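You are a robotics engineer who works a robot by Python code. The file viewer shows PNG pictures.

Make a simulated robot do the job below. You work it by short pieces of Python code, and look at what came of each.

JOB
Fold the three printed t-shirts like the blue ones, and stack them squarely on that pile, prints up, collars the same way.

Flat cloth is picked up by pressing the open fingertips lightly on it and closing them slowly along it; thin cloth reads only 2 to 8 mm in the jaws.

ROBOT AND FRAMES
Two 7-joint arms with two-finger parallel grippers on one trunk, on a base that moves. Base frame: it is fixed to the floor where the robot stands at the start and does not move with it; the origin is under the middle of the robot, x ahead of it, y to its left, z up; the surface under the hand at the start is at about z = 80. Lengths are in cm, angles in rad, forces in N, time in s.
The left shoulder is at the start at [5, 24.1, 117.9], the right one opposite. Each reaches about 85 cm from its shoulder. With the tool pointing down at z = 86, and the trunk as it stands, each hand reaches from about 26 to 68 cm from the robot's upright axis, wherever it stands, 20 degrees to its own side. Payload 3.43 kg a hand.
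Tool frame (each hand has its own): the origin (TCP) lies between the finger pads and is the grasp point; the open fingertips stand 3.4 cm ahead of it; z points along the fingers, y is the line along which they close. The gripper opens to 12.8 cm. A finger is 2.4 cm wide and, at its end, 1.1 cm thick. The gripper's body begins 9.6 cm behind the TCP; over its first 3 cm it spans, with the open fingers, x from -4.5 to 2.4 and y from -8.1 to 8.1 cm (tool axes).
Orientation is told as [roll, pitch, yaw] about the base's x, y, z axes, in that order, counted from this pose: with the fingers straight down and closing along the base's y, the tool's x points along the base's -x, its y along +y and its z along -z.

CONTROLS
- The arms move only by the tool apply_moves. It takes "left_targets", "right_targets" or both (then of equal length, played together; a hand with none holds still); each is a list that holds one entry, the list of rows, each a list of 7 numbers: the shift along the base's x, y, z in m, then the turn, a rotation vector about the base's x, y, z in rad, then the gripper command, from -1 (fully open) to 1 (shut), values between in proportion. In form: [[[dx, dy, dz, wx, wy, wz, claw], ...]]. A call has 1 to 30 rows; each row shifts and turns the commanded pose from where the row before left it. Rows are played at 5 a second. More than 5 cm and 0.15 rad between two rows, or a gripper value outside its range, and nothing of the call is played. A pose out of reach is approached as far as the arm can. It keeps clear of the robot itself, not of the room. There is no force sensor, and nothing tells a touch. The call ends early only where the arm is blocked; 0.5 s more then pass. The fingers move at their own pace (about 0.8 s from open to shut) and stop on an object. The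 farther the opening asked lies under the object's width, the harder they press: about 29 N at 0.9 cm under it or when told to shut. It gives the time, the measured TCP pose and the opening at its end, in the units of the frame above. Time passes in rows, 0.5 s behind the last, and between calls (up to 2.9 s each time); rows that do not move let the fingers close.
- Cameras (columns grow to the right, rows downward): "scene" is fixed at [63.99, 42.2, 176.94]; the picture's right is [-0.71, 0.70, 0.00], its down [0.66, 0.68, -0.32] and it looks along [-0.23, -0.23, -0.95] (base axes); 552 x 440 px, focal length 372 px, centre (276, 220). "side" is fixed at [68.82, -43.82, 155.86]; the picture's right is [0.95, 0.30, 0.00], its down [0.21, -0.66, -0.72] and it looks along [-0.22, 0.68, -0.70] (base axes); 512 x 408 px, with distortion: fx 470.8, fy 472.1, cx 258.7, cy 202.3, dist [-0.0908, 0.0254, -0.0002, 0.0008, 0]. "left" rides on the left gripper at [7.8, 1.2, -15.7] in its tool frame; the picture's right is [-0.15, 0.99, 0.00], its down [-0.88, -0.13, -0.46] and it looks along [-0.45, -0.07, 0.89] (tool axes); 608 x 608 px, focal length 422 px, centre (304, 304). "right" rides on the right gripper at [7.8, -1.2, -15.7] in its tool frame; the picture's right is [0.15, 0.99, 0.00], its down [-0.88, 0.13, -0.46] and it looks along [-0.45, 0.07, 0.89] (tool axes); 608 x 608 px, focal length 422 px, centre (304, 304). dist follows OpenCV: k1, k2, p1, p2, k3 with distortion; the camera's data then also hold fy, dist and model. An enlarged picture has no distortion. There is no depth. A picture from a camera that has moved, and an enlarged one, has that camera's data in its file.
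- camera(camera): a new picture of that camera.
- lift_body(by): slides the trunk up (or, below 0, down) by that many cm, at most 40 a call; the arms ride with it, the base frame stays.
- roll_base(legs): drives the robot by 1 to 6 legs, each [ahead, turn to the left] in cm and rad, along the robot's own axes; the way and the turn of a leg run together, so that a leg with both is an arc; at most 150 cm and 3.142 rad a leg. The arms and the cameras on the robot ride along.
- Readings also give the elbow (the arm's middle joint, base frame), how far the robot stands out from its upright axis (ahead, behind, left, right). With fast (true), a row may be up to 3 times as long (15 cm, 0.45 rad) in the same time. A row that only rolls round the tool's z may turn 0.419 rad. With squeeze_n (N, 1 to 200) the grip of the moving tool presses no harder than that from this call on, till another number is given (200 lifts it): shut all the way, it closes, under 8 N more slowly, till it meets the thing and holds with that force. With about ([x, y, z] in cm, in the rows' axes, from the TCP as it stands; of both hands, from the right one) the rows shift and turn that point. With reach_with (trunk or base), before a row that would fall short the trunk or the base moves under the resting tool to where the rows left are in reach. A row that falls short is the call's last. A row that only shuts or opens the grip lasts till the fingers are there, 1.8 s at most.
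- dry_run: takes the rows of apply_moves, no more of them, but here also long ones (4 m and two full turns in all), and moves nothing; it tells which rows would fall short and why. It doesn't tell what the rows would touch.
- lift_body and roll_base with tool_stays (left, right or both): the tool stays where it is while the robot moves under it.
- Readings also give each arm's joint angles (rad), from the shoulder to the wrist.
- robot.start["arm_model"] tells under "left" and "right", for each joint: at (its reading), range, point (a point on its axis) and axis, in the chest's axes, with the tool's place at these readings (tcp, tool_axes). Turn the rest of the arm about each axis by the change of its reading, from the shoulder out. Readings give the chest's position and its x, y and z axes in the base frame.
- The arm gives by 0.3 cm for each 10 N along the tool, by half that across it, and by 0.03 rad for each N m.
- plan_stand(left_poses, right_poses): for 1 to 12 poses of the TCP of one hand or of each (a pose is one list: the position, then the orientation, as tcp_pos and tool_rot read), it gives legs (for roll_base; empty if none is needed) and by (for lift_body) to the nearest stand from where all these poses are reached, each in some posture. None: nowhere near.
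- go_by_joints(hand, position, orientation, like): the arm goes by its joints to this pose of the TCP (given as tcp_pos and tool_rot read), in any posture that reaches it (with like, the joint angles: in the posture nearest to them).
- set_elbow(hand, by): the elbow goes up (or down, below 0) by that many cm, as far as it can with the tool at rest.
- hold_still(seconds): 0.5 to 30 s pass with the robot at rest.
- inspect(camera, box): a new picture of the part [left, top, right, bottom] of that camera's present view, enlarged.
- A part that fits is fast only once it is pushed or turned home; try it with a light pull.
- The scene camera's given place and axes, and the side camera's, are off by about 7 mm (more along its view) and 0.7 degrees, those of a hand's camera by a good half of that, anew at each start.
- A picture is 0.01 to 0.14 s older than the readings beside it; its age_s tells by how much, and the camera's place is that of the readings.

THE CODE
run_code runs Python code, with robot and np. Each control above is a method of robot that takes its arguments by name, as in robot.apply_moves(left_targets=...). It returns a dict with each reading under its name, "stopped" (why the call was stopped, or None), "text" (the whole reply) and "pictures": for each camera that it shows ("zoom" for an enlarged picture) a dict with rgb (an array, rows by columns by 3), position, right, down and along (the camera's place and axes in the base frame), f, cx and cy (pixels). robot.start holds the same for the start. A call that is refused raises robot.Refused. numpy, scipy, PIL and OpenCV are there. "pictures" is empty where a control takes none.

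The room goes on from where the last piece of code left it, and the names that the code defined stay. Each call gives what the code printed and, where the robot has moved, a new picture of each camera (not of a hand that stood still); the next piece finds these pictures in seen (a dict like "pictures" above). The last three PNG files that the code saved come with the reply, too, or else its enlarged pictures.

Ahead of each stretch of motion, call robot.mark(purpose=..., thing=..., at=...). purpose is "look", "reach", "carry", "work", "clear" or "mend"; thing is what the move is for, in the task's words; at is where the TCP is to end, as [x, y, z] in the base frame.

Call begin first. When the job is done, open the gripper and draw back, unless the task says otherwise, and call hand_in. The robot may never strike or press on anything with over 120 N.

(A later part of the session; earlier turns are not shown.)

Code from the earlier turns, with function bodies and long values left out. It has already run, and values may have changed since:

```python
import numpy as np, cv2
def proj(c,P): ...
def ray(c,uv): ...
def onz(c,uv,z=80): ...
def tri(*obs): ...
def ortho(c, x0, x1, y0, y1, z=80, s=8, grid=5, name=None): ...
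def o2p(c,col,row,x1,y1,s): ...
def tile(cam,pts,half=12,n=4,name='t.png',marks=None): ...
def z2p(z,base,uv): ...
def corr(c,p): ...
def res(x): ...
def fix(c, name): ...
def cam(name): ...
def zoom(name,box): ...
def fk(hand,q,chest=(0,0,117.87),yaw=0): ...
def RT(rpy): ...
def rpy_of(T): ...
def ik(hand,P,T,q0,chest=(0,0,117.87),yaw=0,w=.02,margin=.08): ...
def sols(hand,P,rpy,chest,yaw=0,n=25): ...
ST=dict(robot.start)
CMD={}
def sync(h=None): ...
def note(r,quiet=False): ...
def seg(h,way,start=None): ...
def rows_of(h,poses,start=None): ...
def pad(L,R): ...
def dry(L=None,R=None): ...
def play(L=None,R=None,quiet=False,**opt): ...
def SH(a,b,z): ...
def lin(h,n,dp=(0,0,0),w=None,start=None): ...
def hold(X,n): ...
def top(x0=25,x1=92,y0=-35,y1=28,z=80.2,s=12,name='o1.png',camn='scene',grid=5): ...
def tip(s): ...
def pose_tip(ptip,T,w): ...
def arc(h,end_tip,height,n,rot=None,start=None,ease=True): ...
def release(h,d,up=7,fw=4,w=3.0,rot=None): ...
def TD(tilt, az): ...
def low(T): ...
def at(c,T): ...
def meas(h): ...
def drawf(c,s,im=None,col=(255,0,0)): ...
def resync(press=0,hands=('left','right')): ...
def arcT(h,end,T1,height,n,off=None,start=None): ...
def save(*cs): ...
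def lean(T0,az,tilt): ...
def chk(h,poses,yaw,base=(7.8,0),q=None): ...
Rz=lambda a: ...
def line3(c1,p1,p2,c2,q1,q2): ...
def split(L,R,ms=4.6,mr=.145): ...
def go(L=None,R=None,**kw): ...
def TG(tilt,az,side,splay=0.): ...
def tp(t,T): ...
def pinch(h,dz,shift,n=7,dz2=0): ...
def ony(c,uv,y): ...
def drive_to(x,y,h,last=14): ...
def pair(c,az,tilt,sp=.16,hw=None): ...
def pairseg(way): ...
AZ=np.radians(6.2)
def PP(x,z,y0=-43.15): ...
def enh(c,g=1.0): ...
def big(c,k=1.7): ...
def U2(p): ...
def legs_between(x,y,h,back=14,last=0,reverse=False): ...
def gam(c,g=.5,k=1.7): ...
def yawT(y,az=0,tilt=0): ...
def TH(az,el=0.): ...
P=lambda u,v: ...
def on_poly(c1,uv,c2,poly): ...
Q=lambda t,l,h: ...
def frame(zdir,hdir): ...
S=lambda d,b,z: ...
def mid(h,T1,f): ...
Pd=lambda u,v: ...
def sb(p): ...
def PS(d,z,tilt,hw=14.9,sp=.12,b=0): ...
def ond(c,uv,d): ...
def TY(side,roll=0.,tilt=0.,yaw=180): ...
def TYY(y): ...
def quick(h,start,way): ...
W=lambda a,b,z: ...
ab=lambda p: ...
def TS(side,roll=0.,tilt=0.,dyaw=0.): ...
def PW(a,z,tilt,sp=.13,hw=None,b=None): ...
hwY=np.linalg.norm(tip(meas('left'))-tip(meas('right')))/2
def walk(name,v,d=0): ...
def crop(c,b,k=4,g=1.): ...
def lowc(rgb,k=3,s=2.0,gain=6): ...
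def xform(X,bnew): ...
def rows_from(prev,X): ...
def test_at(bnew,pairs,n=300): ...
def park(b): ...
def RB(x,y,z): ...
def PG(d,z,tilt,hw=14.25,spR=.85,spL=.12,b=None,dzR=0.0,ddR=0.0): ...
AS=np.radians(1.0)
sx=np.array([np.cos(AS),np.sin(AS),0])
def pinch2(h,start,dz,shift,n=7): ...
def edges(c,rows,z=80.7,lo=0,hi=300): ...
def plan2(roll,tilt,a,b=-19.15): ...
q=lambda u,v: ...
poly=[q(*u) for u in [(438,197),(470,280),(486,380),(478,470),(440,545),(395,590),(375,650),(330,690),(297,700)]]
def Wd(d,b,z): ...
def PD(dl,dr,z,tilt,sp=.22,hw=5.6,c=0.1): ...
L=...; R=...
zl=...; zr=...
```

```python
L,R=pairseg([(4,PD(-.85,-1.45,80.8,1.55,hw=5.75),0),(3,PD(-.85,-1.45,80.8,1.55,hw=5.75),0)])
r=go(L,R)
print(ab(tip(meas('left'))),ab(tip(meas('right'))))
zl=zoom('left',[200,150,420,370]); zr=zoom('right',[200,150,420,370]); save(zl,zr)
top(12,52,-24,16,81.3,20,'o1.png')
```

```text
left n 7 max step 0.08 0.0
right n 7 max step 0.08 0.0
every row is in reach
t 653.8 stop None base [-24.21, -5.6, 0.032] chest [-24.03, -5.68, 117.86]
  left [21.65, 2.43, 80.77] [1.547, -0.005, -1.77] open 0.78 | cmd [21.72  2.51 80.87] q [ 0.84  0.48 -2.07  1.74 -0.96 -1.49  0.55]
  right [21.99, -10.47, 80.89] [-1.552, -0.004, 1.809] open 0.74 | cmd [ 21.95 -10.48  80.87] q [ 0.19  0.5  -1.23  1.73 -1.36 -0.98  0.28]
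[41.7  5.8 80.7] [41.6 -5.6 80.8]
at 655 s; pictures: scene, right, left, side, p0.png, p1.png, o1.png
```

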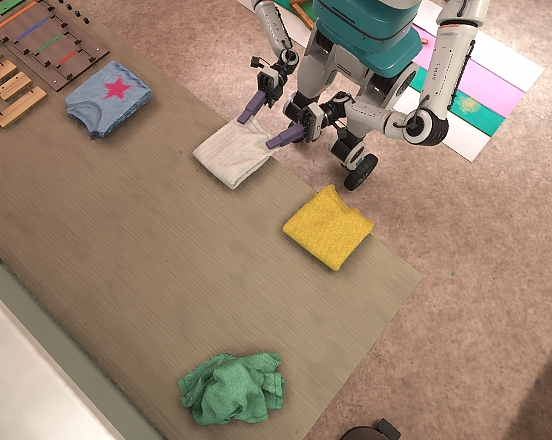

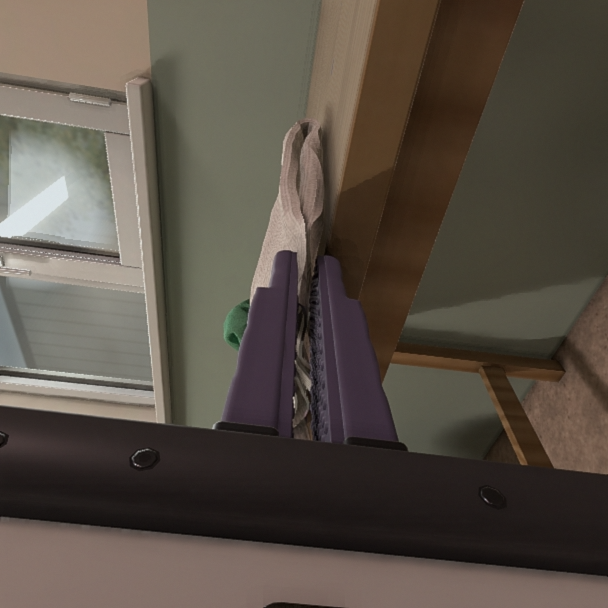

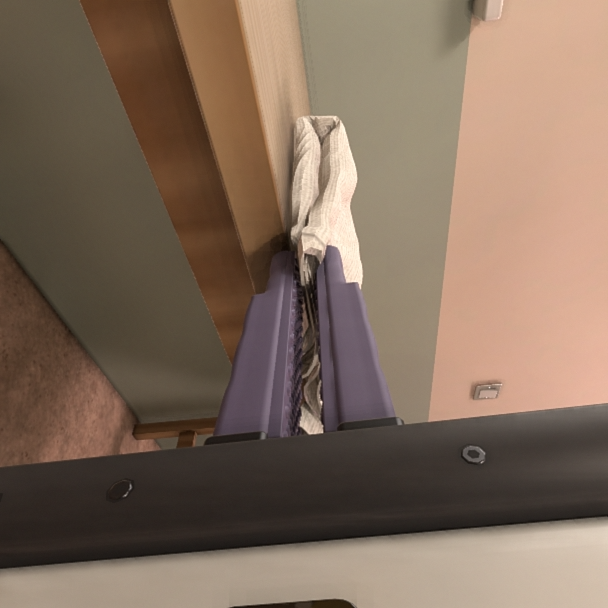

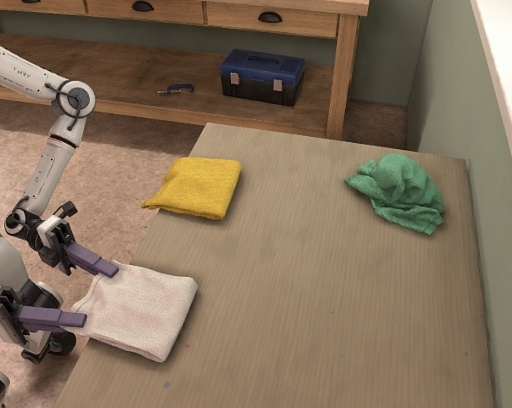

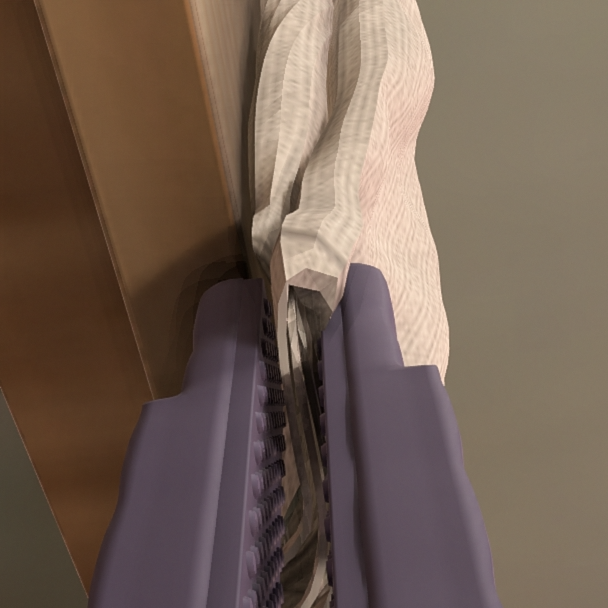

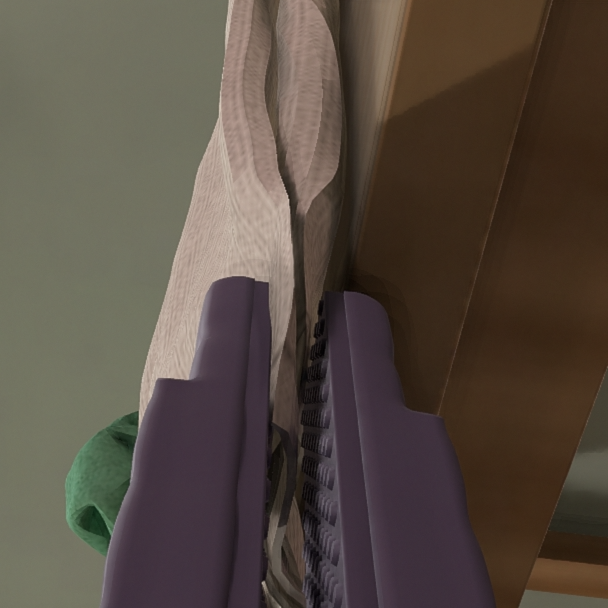

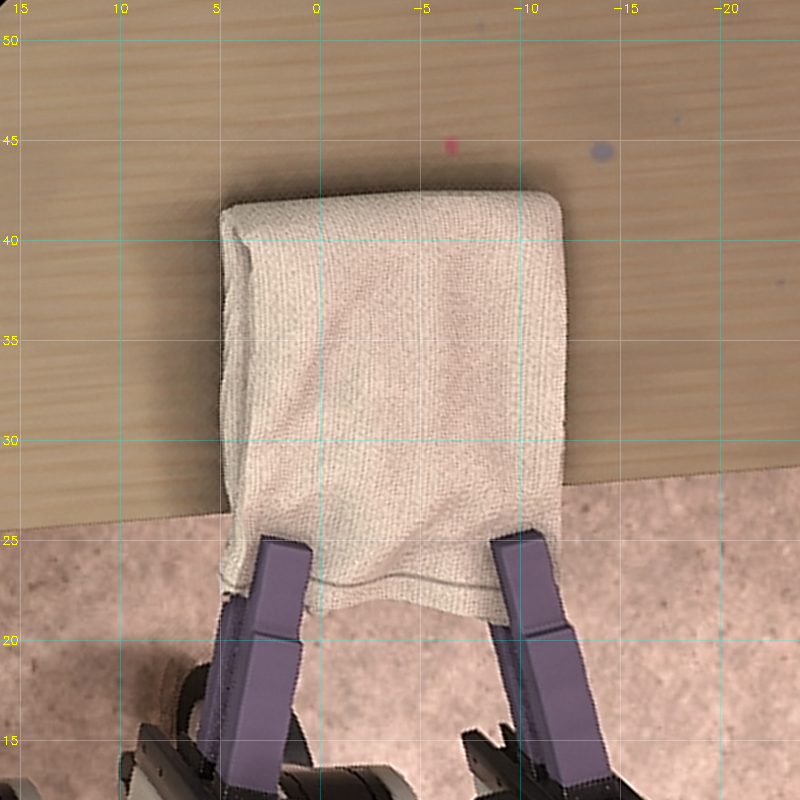

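```python
resync(); CMD['left']['w']=0; CMD['right']['w']=0
BC=0.1; HW=5.7; hwG=5.7
bx,by,bh=ST['robot x, y, heading']
cc=[bx+33.3*np.cos(bh),by+33.3*np.sin(bh),110]
robot.mark(purpose='carry',thing='folded grey t-shirt, to the pile',at=[55,-42.4,88.5])
L,R=pairseg([(5,PW(40,87.5,1.3,.2),0),(8,PW(32.5,98.5,.75,.18),0),(8,PW(32,108.5,.15,.16),0),(10,pair(cc,bh,.05,.16,hwG),0)])
print(drive_to(8.5,-47.3,np.radians(6)))
if dry(*split(L[:30],R[:30])):
    r=go(L,R)
    save(big(cam('scene')))
```

```text
[[0, -1.1922793919522656], [47.0746090815571, 0], [0, 1.2649991470719257], [14.0, 0]]
left n 30 max step 3.88 0.075
right n 30 max step 3.85 0.075
every row is in reach
left n 31 max step 4.05 0.075
right n 31 max step 4.03 0.075
every row is in reach
t 662.2 stop None base [-24.22, -5.6, 0.032] chest [-24.04, -5.86, 117.73]
  left [8.77, 1.72, 113.45] [0.06, -0.164, -1.549] open 0.67 | cmd [  8.71   1.7  113.35] q [ 1.84  0.54 -1.19  2.03  1.97 -1.74  0.03]
  right [9.03, -10.67, 113.39] [-0.055, -0.161, 1.609] open 0.69 | cmd [  9.1  -10.78 113.35] q [ 1.87  0.53 -1.22  2.02  1.98 -1.72  0.03]
at 662 s; pictures: scene, right, left, side, p0.png
```

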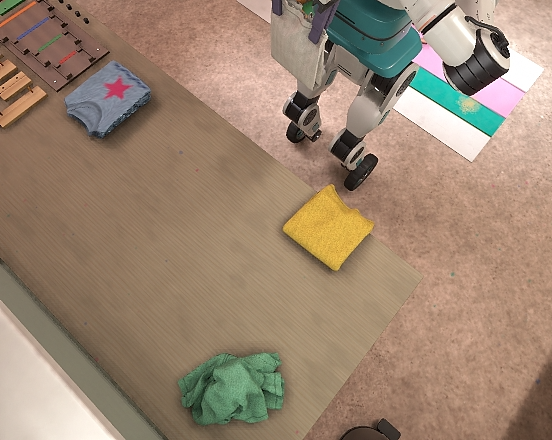

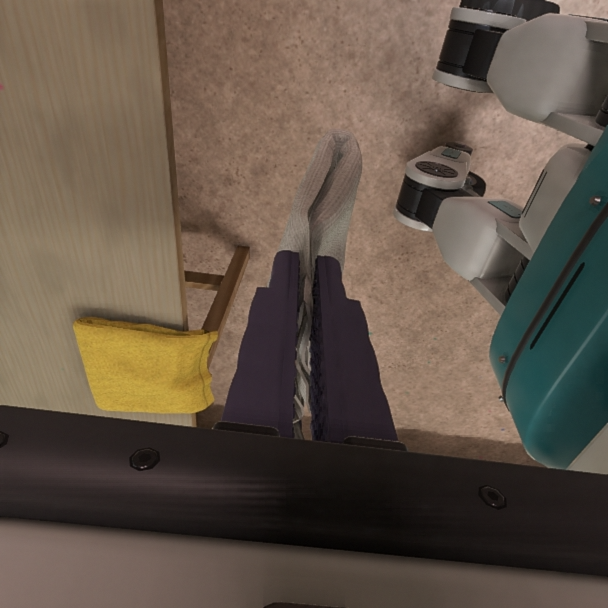

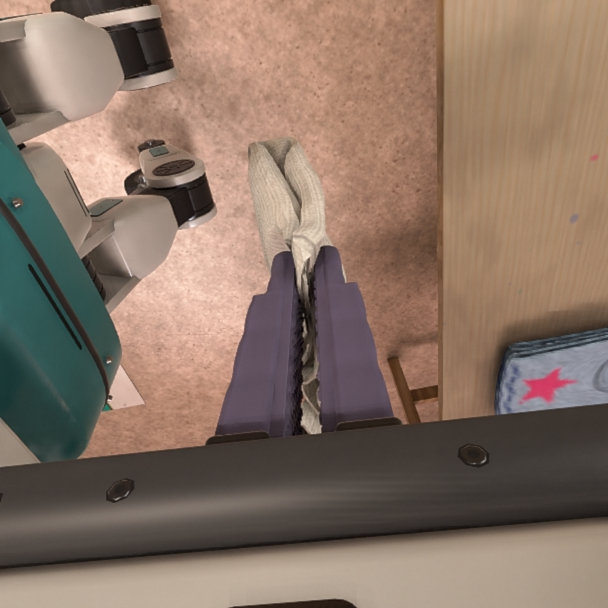

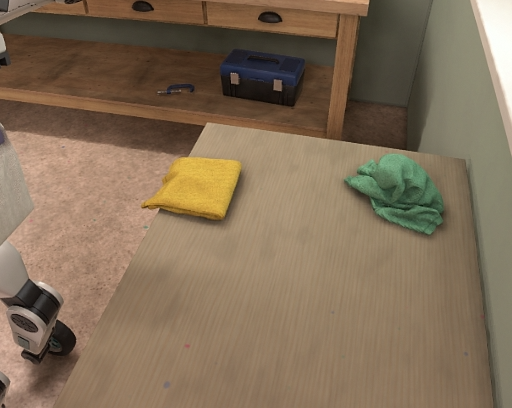

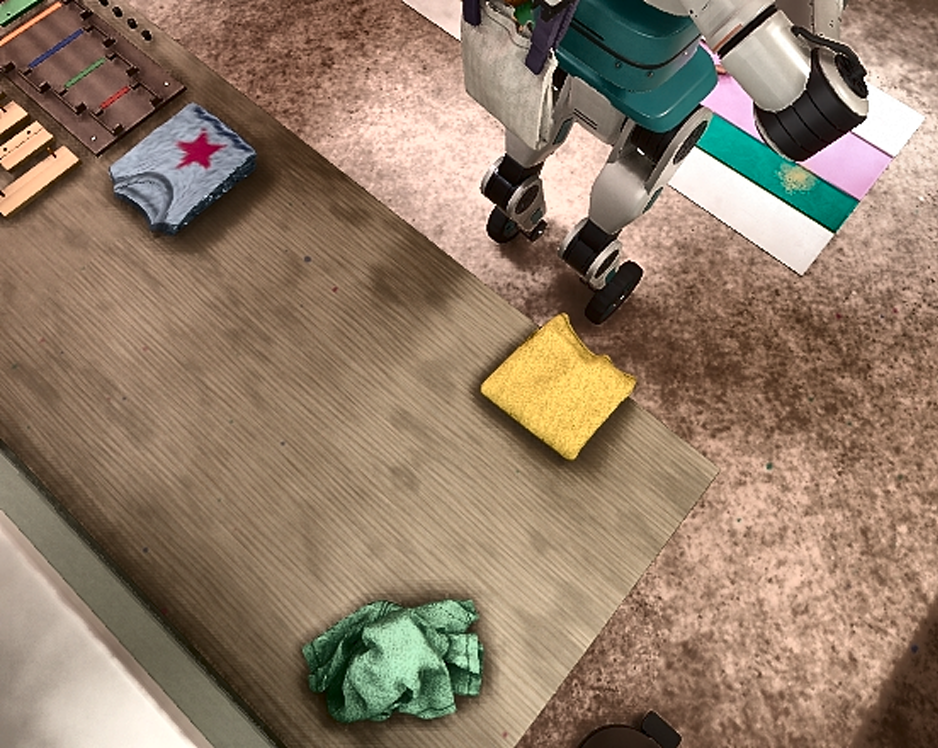

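```python
top(30,70,-62,-22,83.1,20,'o1.png')
pile_img=cam('scene')
r=robot.roll_base(legs=drive_to(8.5,-47.3,np.radians(6))); note(r)
resync(); CMD['left']['w']=0; CMD['right']['w']=0
print(tip(CMD['left']),tip(CMD['right']), PP(38.8,102), PP(55.7,85.3))
```

```text
t 674.7 stop None base [7.97, -47.9, 0.073] chest [7.94, -48.05, 117.81]
  left [40.48, -39.39, 113.37] [0.052, -0.163, -1.511] open 0.66 | cmd [  8.71   1.7  113.35] q [ 1.84  0.53 -1.19  2.03  1.97 -1.75  0.03]
  right [41.29, -51.5, 113.37] [-0.048, -0.164, 1.648] open 0.68 | cmd [  9.1  -10.78 113.35] q [ 1.87  0.52 -1.22  2.02  1.98 -1.72  0.03]
[ 40.69 -39.93 110.02] [ 41.41 -50.93 110.02] [38.8, np.float64(-44.14943983208075), 102] [55.7, np.float64(-42.31351231445415), 85.3]
at 675 s; pictures: scene, right, left, side, o1.png
```

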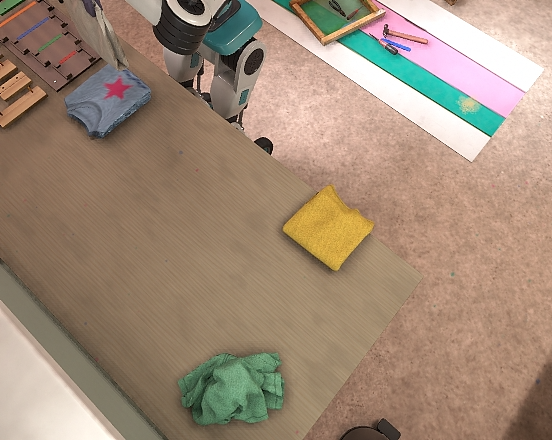

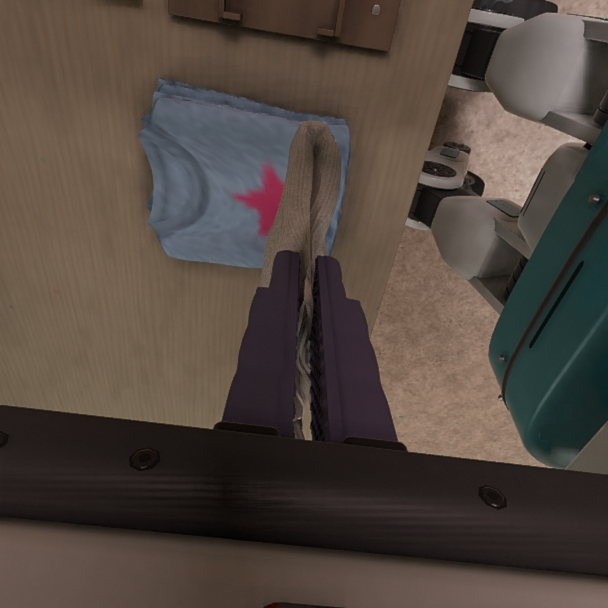

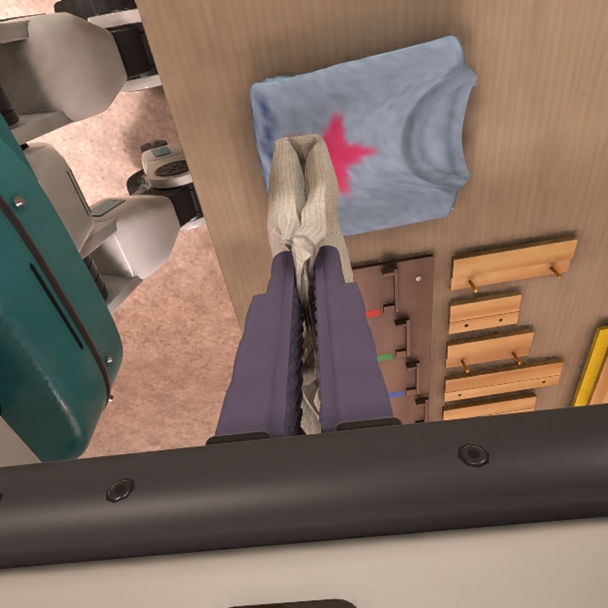

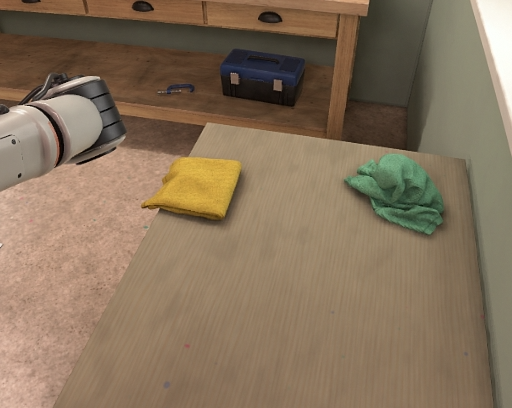

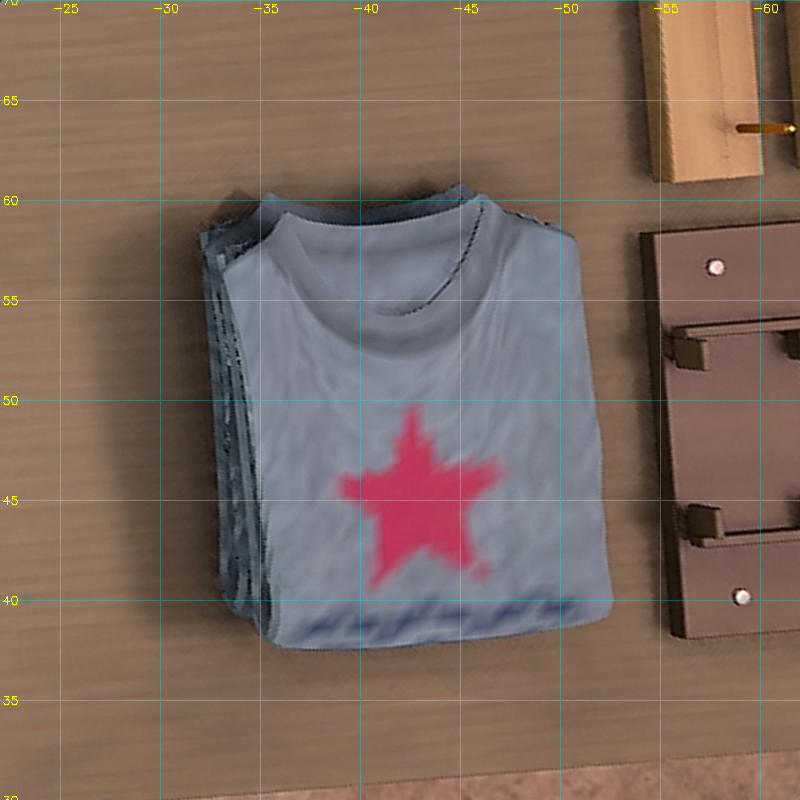

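```python
cl=cam('left'); cr=cam('right')
ax=np.array([np.cos(AZ),np.sin(AZ),0]); nn=np.array([-np.sin(AZ),np.cos(AZ),0]); PC=np.array([48,-43.15,0])
def pl(p): 
    p=np.array(p,float); return np.array([(p-PC)@ax,(p-PC)@nn,p[2]]).round(2)
print('L',[pl(onz(cl,uv,82.8)) for uv in [(251,86),(350,62),(455,37),(477,75),(470,180),(450,216),(345,235),(262,170)]])
print('R',[pl(onz(cr,uv,82.8)) for uv in [(153,95),(250,105),(346,122),(350,150),(335,235),(262,267),(165,255),(139,133),(148,220)]])
print('packet', [pl(onz(cl,uv,93.2)) for uv in [(277,140),(320,135)]],[pl(onz(cr,uv,93.2)) for uv in [(300,124),(328,124)]])
print(pl(tip(CMD['left'])),pl(tip(CMD['right'])))
```

```text
L [array([-9.31,  8.62, 82.8 ]), array([ 0.12,  8.79, 82.8 ]), array([ 9.83,  8.94, 82.8 ]), array([12.04,  5.38, 82.8 ]), array([11.89, -5.04, 82.8 ]), array([ 9.76, -8.93, 82.8 ]), array([-2.56, -8.68, 82.8 ]), array([-10.2 ,   0.73,  82.8 ])]
R [array([ 9.67, -8.8 , 82.8 ]), array([ 0.13, -9.09, 82.8 ]), array([-9.37, -8.75, 82.8 ]), array([-10.23,  -6.16,  82.8 ]), array([-10.19,   3.46,  82.8 ]), array([-2.03,  9.03, 82.8 ]), array([ 9.95,  9.17, 82.8 ]), array([11.49, -5.  , 82.8 ]), array([11.58,  4.74, 82.8 ])]
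packet [array([-7.6 ,  6.06, 93.2 ]), array([-4.27,  5.76, 93.2 ])] [array([ -5.47, -10.36,  93.2 ]), array([ -7.57, -10.63,  93.2 ])]
[ -6.92   3.99 110.02] [ -7.39  -7.03 110.02]
at 676 s; pictures: none, as the robot has not moved
```

```python
def PU(u,z,tilt,v=0.0,hw=None,sp=.16,daz=0.0):
    c=PC+u*ax+v*nn; c[2]=z
    return pair(c,AZ+daz,tilt,sp,hwG if hw is None else hw)
L,R=pairseg([(8,PU(-9.7,101.6,.03,.4,5.6),0)])
if dry(*split(L,R)):
    r=go(L,R)
    zl=zoom('left',[180,40,480,340]); zr=zoom('right',[130,40,430,340]); zs=zoom('scene',[50,30,170,150]); save(zl,zr,gam(zs,1,1.5))
```

```text
left n 8 max step 1.13 0.006
right n 8 max step 1.11 0.005
every row is in reach
left n 8 max step 1.13 0.006
right n 8 max step 1.11 0.005
every row is in reach
t 678.5 stop None base [7.78, -48.08, 0.071] chest [7.95, -48.04, 117.81]
  left [37.49, -37.58, 104.85] [0.032, -0.159, -1.466] open 0.66 | cmd [ 37.55 -37.71 104.96] q [ 1.68  0.65 -1.27  2.28  1.83 -1.63  0.14]
  right [38.81, -49.97, 104.93] [-0.032, -0.157, 1.685] open 0.68 | cmd [ 38.88 -49.92 104.96] q [ 1.72  0.5  -1.33  2.18  1.82 -1.6   0.11]
at 679 s; pictures: scene, right, left, side, p0.png, p1.png, p2.png
```

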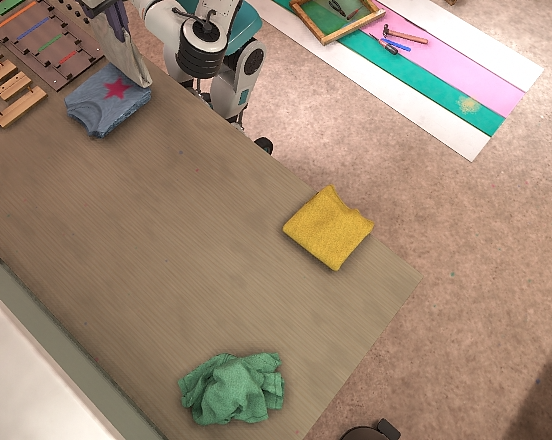

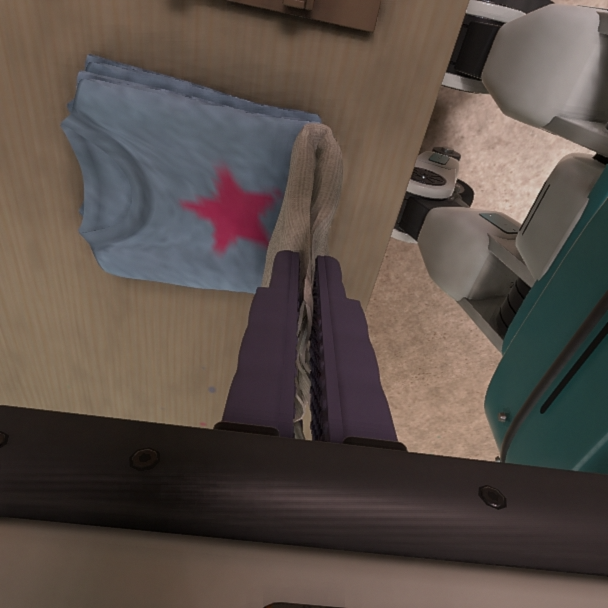

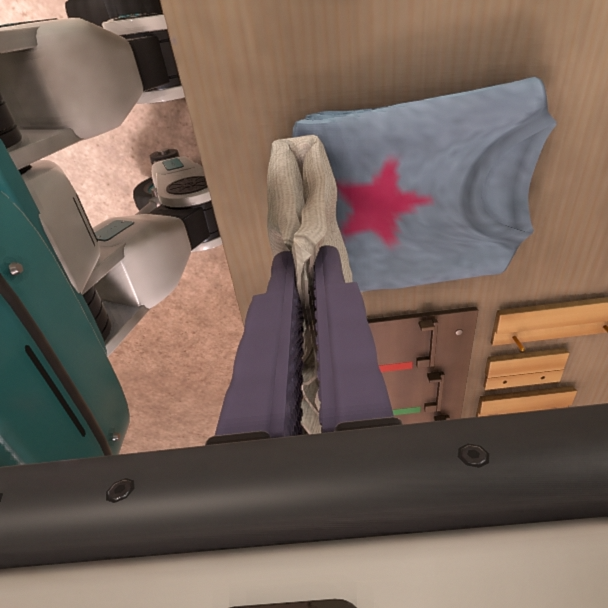

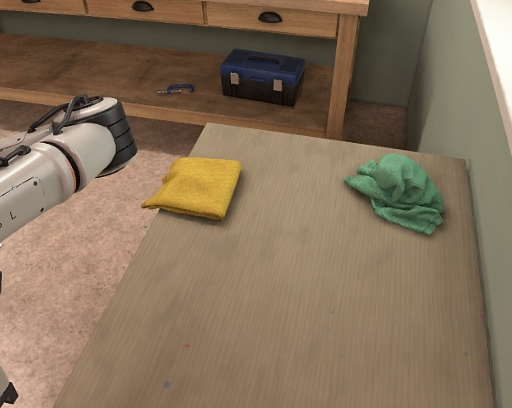

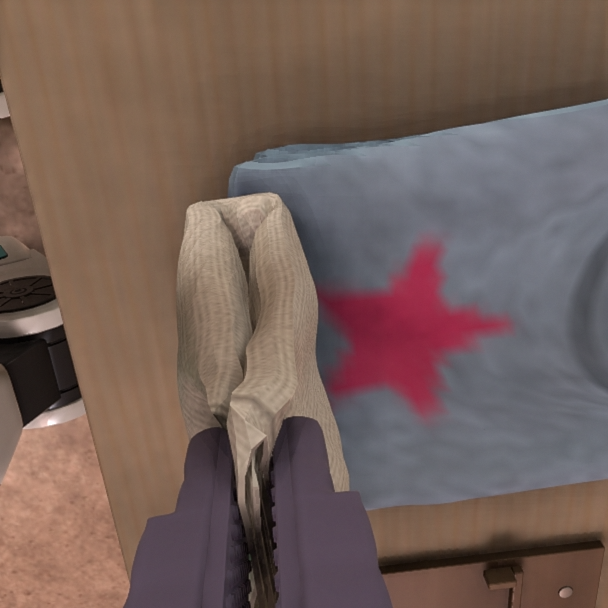

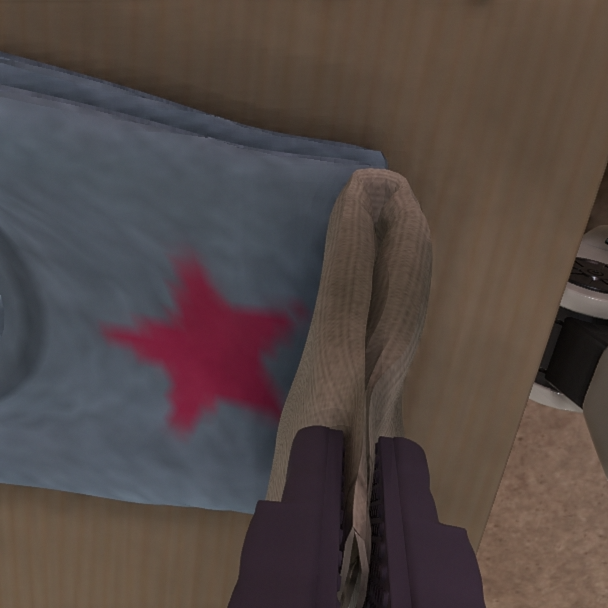

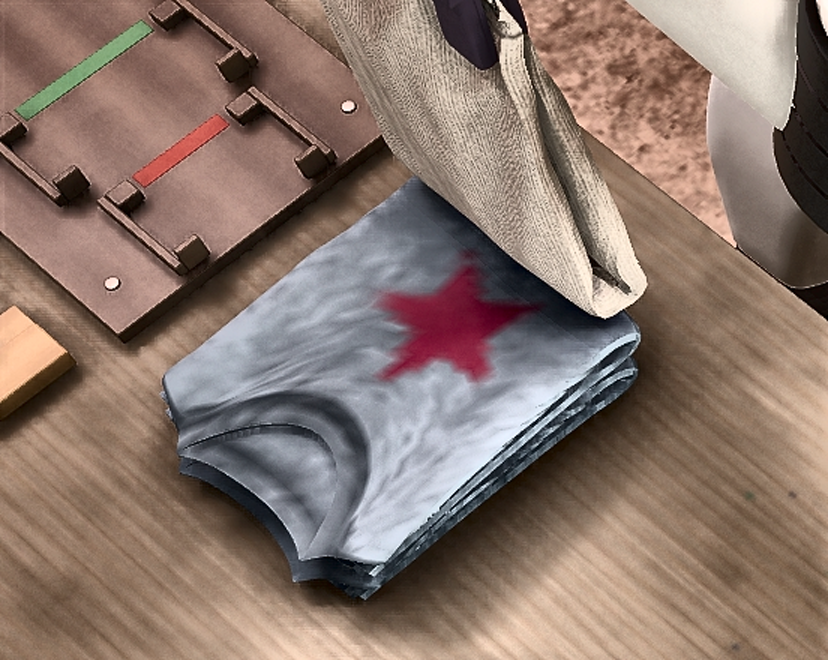

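```python
for a_,b_ in [((190,205),(645,300)),((277,195),(603,318))]:
    p,e=tri((zl,a_),(zs,(b_[0]/1.5,b_[1]/1.5))); print(pl(p),e)
print('packet L',[pl(onz(zl,uv,84.8)) for uv in [(190,205),(277,195)]],'R',[pl(onz(zr,uv,84.8)) for uv in [(355,171),(403,176)]])
print('pile L',[pl(onz(zl,uv,82.8)) for uv in [(232,168),(400,142),(600,102)]],'R',[pl(onz(zr,uv,82.8)) for uv in [(380,168),(200,130),(5,85)]])
```

```text
[-11.08   7.63  83.36] [0.16, 0.16]
[-7.91  8.1  85.19] [0.1, 0.1]
packet L [array([-11.14,   8.09,  84.8 ]), array([-7.81,  7.94, 84.8 ])] R [array([-8.44, -8.32, 84.8 ]), array([-10.24,  -8.44,  84.8 ])]
pile L [array([-9.36,  8.7 , 82.8 ]), array([-2.7 ,  8.63, 82.8 ]), array([ 5.07,  8.87, 82.8 ])] R [array([-9.36, -8.14, 82.8 ]), array([-2.2 , -8.37, 82.8 ]), array([ 5.34, -8.75, 82.8 ])]
at 679 s; pictures: none, as the robot has not moved
```

```python
v0=.75
L,R=pairseg([(3,PU(-9.7,100.3,0,v0,5.6),0),(3,PU(-6.8,99.4,-.1,v0,5.6),0),(6,PU(1,94.8,-.35,v0-.1,5.6),0),(5,PU(5.2,88.5,-.55,v0-.3,5.6),0),(4,PU(6.0,85.4,-.62,v0-.4,5.6),0)])
if dry(*split(L,R)):
    r=go(L,R)
    cl=cam('left'); cr=cam('right')
    zs=zoom('scene',[50,40,170,150]); save(gam(zs,1,1.5))
```

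```text
left n 21 max step 1.82 0.042
right n 21 max step 1.82 0.042
every row is in reach
left n 21 max step 1.82 0.042
right n 21 max step 1.82 0.042
every row is in reach
t 683.1 stop None base [7.78, -48.08, 0.071] chest [7.96, -48.04, 118.05]
  left [55.02, -35.83, 88.34] [-0.629, -0.133, -1.368] open 0.67 | cmd [ 55.2  -35.84  88.13] q [ 1.35  0.17 -1.48  0.74  1.88 -1.85 -0.88]
  right [56.35, -48.23, 88.39] [0.63, -0.129, 1.591] open 0.7 | cmd [ 56.53 -48.05  88.13] q [ 1.37 -0.1  -1.51  0.38  1.85 -1.9  -1.03]
at 683 s; pictures: scene, right, left, side, p0.png
```

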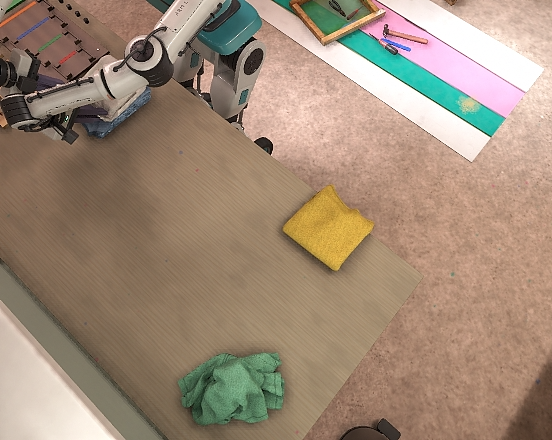

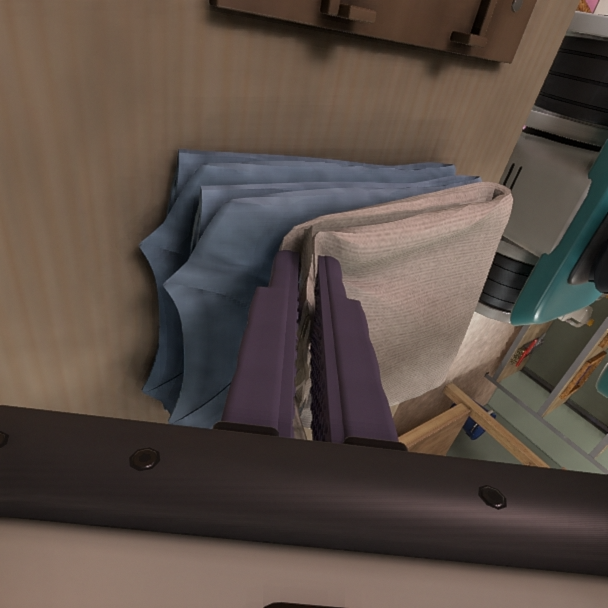

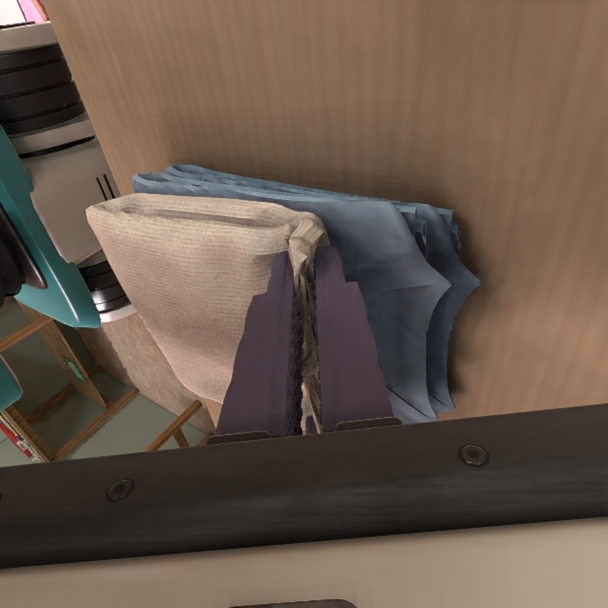

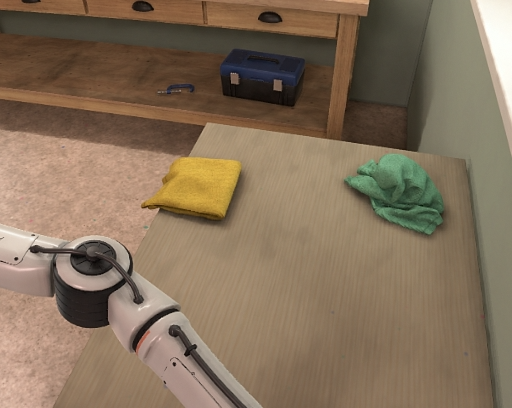

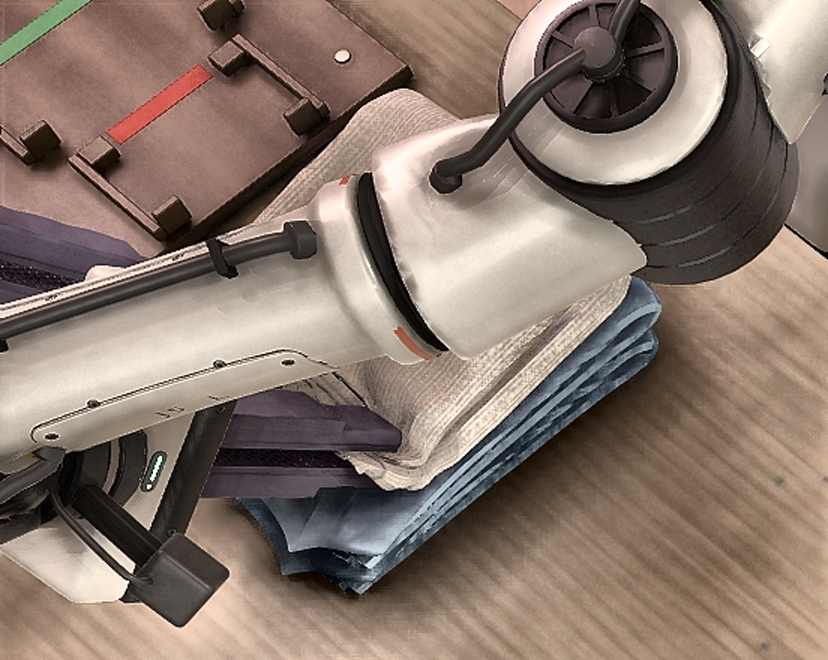

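```python
p,e=tri((cr,(511,196)),(zs,(402/1.5,90/1.5))); print('R top corner',pl(p),e)
p,e=tri((cl,(103,205)),(zs,(627/1.5,283/1.5))); print('L low corner',pl(p),e)
p,e=tri((cl,(135,180)),(zs,(657/1.5,310/1.5))); print('blue L corner',pl(p),e)
for z in (84,85,86): print(z,pl(onz(cl,(87,211),z)),pl(onz(cl,(180,385),z)),pl(onz(cr,(511,196),z)),pl(onz(cr,(448,378),z)))
print(pl(onz(cl,(290,205),84)),pl(onz(cr,(300,225),84)))
```

```text
R top corner [-9.02 -8.17 86.05] [0.1, 0.1]
L low corner [-7.99  8.76 86.56] [0.48, 0.48]
blue L corner [-8.9   8.83 83.5 ] [0.28, 0.28]
84 [-16.76   5.52  84.  ] [-14.94 -13.8   84.  ] [-13.42  -6.91  84.  ] [-17.87  14.05  84.  ]
85 [-14.53   6.27  85.  ] [-12.83 -11.75  85.  ] [-11.37  -7.53  85.  ] [-15.52  12.02  85.  ]
86 [-12.3    7.03  86.  ] [-10.72  -9.69  86.  ] [-9.32 -8.15 86.  ] [-13.17   9.98  86.  ]
[ 4.02  8.64 84.  ] [ 5.31 -7.26 84.  ]
at 683 s; pictures: none, as the robot has not moved
```

```python
robot.mark(purpose='clear',thing='folded grey t-shirt',at=[60,-42,96])
v1=.35
L,R=pairseg([(3,PU(6.3,85.8,-.6,v1,5.6),3.0),(1,PU(6.4,85.85,-.6,v1,5.6),3.0),(5,PU(11.0,87.0,-.5,v1,5.6),3.0),(3,PU(12.6,91,-.35,v1,6.0),3.0),(5,PU(9,99,-.1,v1,6.6),4.5)])
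if dry(*split(L,R)):
    r=go(L,R)
    cl=cam('left'); cr=cam('right')
    zs=zoom('scene',[50,40,170,150]); save(gam(zs,1,1.5))
```

```text
left n 17 max step 2.33 0.05
right n 17 max step 2.33 0.05
right hand would fall short: row 7, 8, 9 (row 7: the arm is stretched; short by 0.5 cm and 0.0 rad; another posture of the arm reaches the last pose; with reach_with the robot looks for a place from which the rows are in reach)
at 683 s; pictures: scene, side
```

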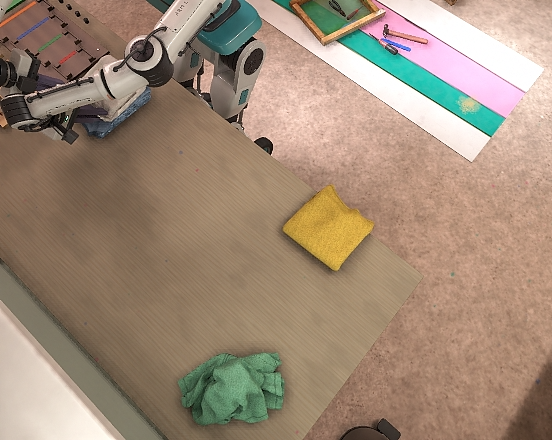

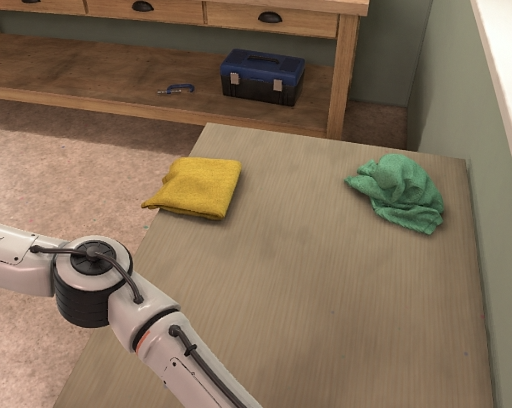

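```python
L,R=pairseg([(3,PU(6.3,85.8,-.58,v1,5.6),3.0),(1,PU(6.4,85.85,-.57,v1,5.6),3.0),(5,PU(11.0,86.9,-.33,v1,5.6),3.0),(3,PU(12.6,91,-.25,v1,6.0),3.0),(5,PU(9,99,-.05,v1,6.6),4.5)])
if dry(*split(L,R)):
    r=go(L,R)
    cl=cam('left'); cr=cam('right')
    zs=zoom('scene',[50,30,170,150]); save(gam(zs,1,1.5))
```

```text
left n 17 max step 2.3 0.048
right n 17 max step 2.3 0.048
every row is in reach
left n 17 max step 2.3 0.048
right n 17 max step 2.3 0.048
every row is in reach
t 687.1 stop None base [7.77, -48.08, 0.071] chest [7.86, -48.03, 117.77]
  left [56.21, -34.58, 102.46] [-0.044, -0.161, -1.452] open 4.51 | cmd [ 56.31 -34.71 102.35] q [ 1.62  0.52 -1.39  1.53  1.72 -1.66 -0.49]
  right [57.72, -49.19, 102.49] [0.046, -0.16, 1.669] open 4.52 | cmd [ 57.85 -48.91 102.35] q [ 1.66  0.36 -1.45  1.41  1.75 -1.62 -0.53]
at 687 s; pictures: scene, right, left, side, p0.png
```

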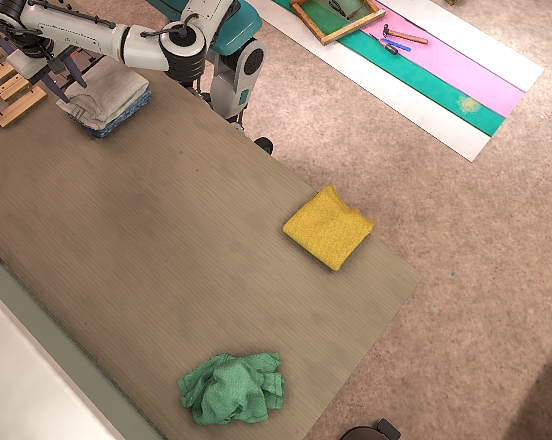

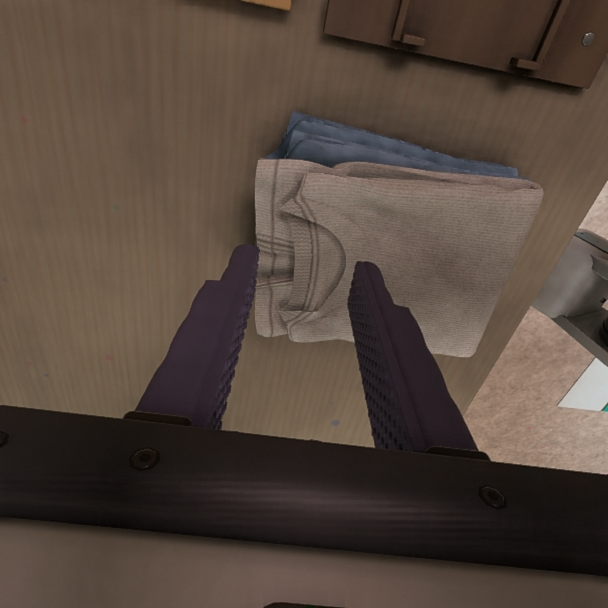

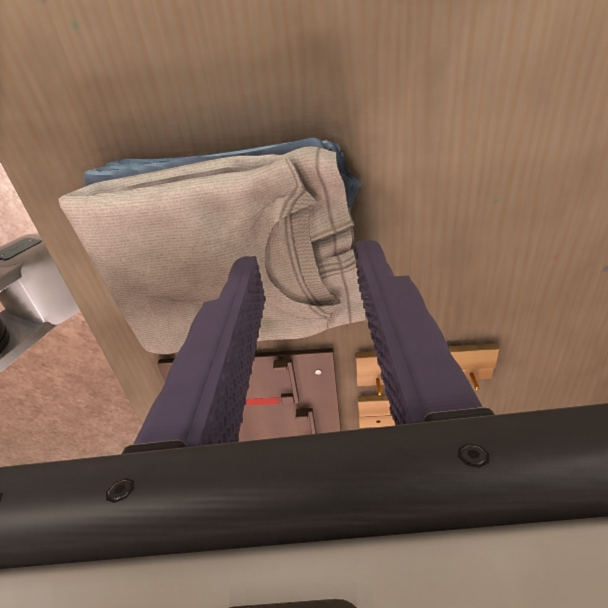

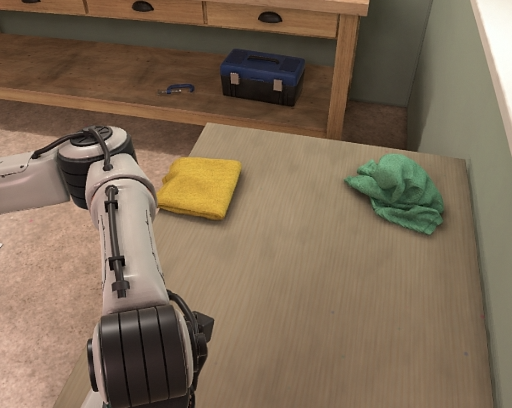

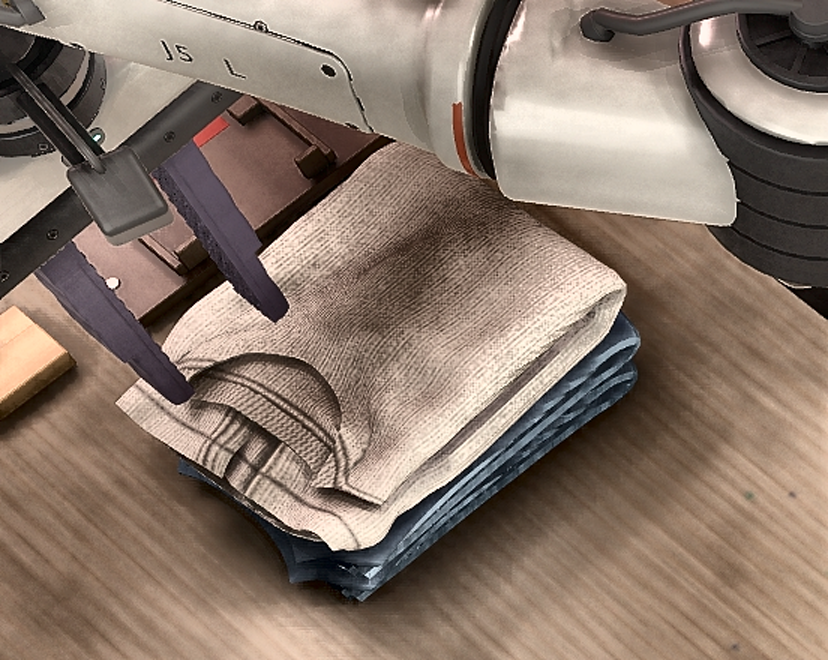

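```python
for nm,a_,b_ in [('fold L',(60,200),(473,356)),('fold R',(148,350),(542,188)),('hem L',(337,152),(258,335)),('hem R',(366,320),(257,160)),('collar L',(316,203),(279,311)),('collar R',(336,304),(279,208)),('neck bottom',(266,252),(346,262)),('shoulder L',(287,157),(290,339))]:
    p,e=tri((cl,a_),(cr,b_)); print(nm,pl(p),e)
```

```text
fold L [-10.02   8.02  86.48] [0.17, 0.17]
fold R [-9.53 -8.36 85.34] [0.02, 0.02]
hem L [10.8   8.6  85.91] [0.18, 0.18]
hem R [12.15 -7.34 85.13] [0.04, 0.04]
collar L [ 9.05  5.23 86.31] [0.02, 0.02]
collar R [ 9.88 -4.34 86.19] [0.25, 0.25]
neck bottom [ 3.96  0.56 84.42] [0.21, 0.21]
shoulder L [ 7.52  8.73 85.89] [0.07, 0.07]
at 687 s; pictures: none, as the robot has not moved
```

```python
cs=cam('scene'); cd=cam('side')
print('mat',[onz(cs,uv,0).round(0) for uv in [(472,162),(543,72),(300,45),(400,50),(425,42),(330,40)]])
print('stool',[onz(cs,(375,425),z).round(0) for z in (0,45)])
print(ST['stands out'])
print('bench legs',[onz(cd,uv,0).round(0) for uv in [(335,140),(100,120),(20,105)]])
top(8,48,10,50,81.3,20,'o1.png'); top(8,48,10,50,81.3,20,'o2.png',camn='side')
print(park(28), hwY)
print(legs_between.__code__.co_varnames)
print(legs_between(-26.5,27.3,.073,back=14), legs_between(-19.65,.56,.455,back=14))
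```

```text
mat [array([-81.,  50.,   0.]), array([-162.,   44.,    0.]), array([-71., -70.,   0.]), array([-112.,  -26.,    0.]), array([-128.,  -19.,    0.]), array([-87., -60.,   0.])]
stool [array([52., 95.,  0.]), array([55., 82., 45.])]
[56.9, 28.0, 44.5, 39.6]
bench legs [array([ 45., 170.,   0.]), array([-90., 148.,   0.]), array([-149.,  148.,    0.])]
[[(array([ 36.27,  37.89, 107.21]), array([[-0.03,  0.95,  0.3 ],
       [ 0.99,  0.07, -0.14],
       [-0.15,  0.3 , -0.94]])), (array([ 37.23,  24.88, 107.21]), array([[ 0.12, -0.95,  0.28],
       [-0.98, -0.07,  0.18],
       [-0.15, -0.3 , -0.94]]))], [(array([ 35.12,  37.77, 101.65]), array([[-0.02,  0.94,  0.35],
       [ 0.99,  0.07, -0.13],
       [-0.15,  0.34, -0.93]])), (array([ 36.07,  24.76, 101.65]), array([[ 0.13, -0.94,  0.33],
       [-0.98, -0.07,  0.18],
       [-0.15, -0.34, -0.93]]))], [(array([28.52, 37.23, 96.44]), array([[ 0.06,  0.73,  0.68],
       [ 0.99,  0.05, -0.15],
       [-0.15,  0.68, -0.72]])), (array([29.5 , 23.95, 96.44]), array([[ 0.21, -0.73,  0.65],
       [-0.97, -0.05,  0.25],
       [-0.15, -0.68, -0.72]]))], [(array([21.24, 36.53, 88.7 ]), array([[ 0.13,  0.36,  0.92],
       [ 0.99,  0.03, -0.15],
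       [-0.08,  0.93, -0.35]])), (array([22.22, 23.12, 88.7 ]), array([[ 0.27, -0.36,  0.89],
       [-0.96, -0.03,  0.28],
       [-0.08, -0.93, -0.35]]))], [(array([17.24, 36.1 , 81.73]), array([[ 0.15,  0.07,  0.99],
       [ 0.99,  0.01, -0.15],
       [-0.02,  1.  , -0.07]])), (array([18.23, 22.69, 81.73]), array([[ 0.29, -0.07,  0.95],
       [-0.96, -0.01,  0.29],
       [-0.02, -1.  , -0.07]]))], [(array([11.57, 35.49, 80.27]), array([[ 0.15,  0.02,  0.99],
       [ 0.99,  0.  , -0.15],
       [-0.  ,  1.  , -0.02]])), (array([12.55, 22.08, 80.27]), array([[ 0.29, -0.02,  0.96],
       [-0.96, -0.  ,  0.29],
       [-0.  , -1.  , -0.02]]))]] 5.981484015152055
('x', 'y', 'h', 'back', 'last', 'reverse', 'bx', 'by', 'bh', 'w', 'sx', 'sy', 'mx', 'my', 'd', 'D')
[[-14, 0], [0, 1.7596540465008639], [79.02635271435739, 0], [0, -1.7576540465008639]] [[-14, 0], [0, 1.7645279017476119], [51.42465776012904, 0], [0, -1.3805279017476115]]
at 687 s; pictures: o1.png, o2.png
```

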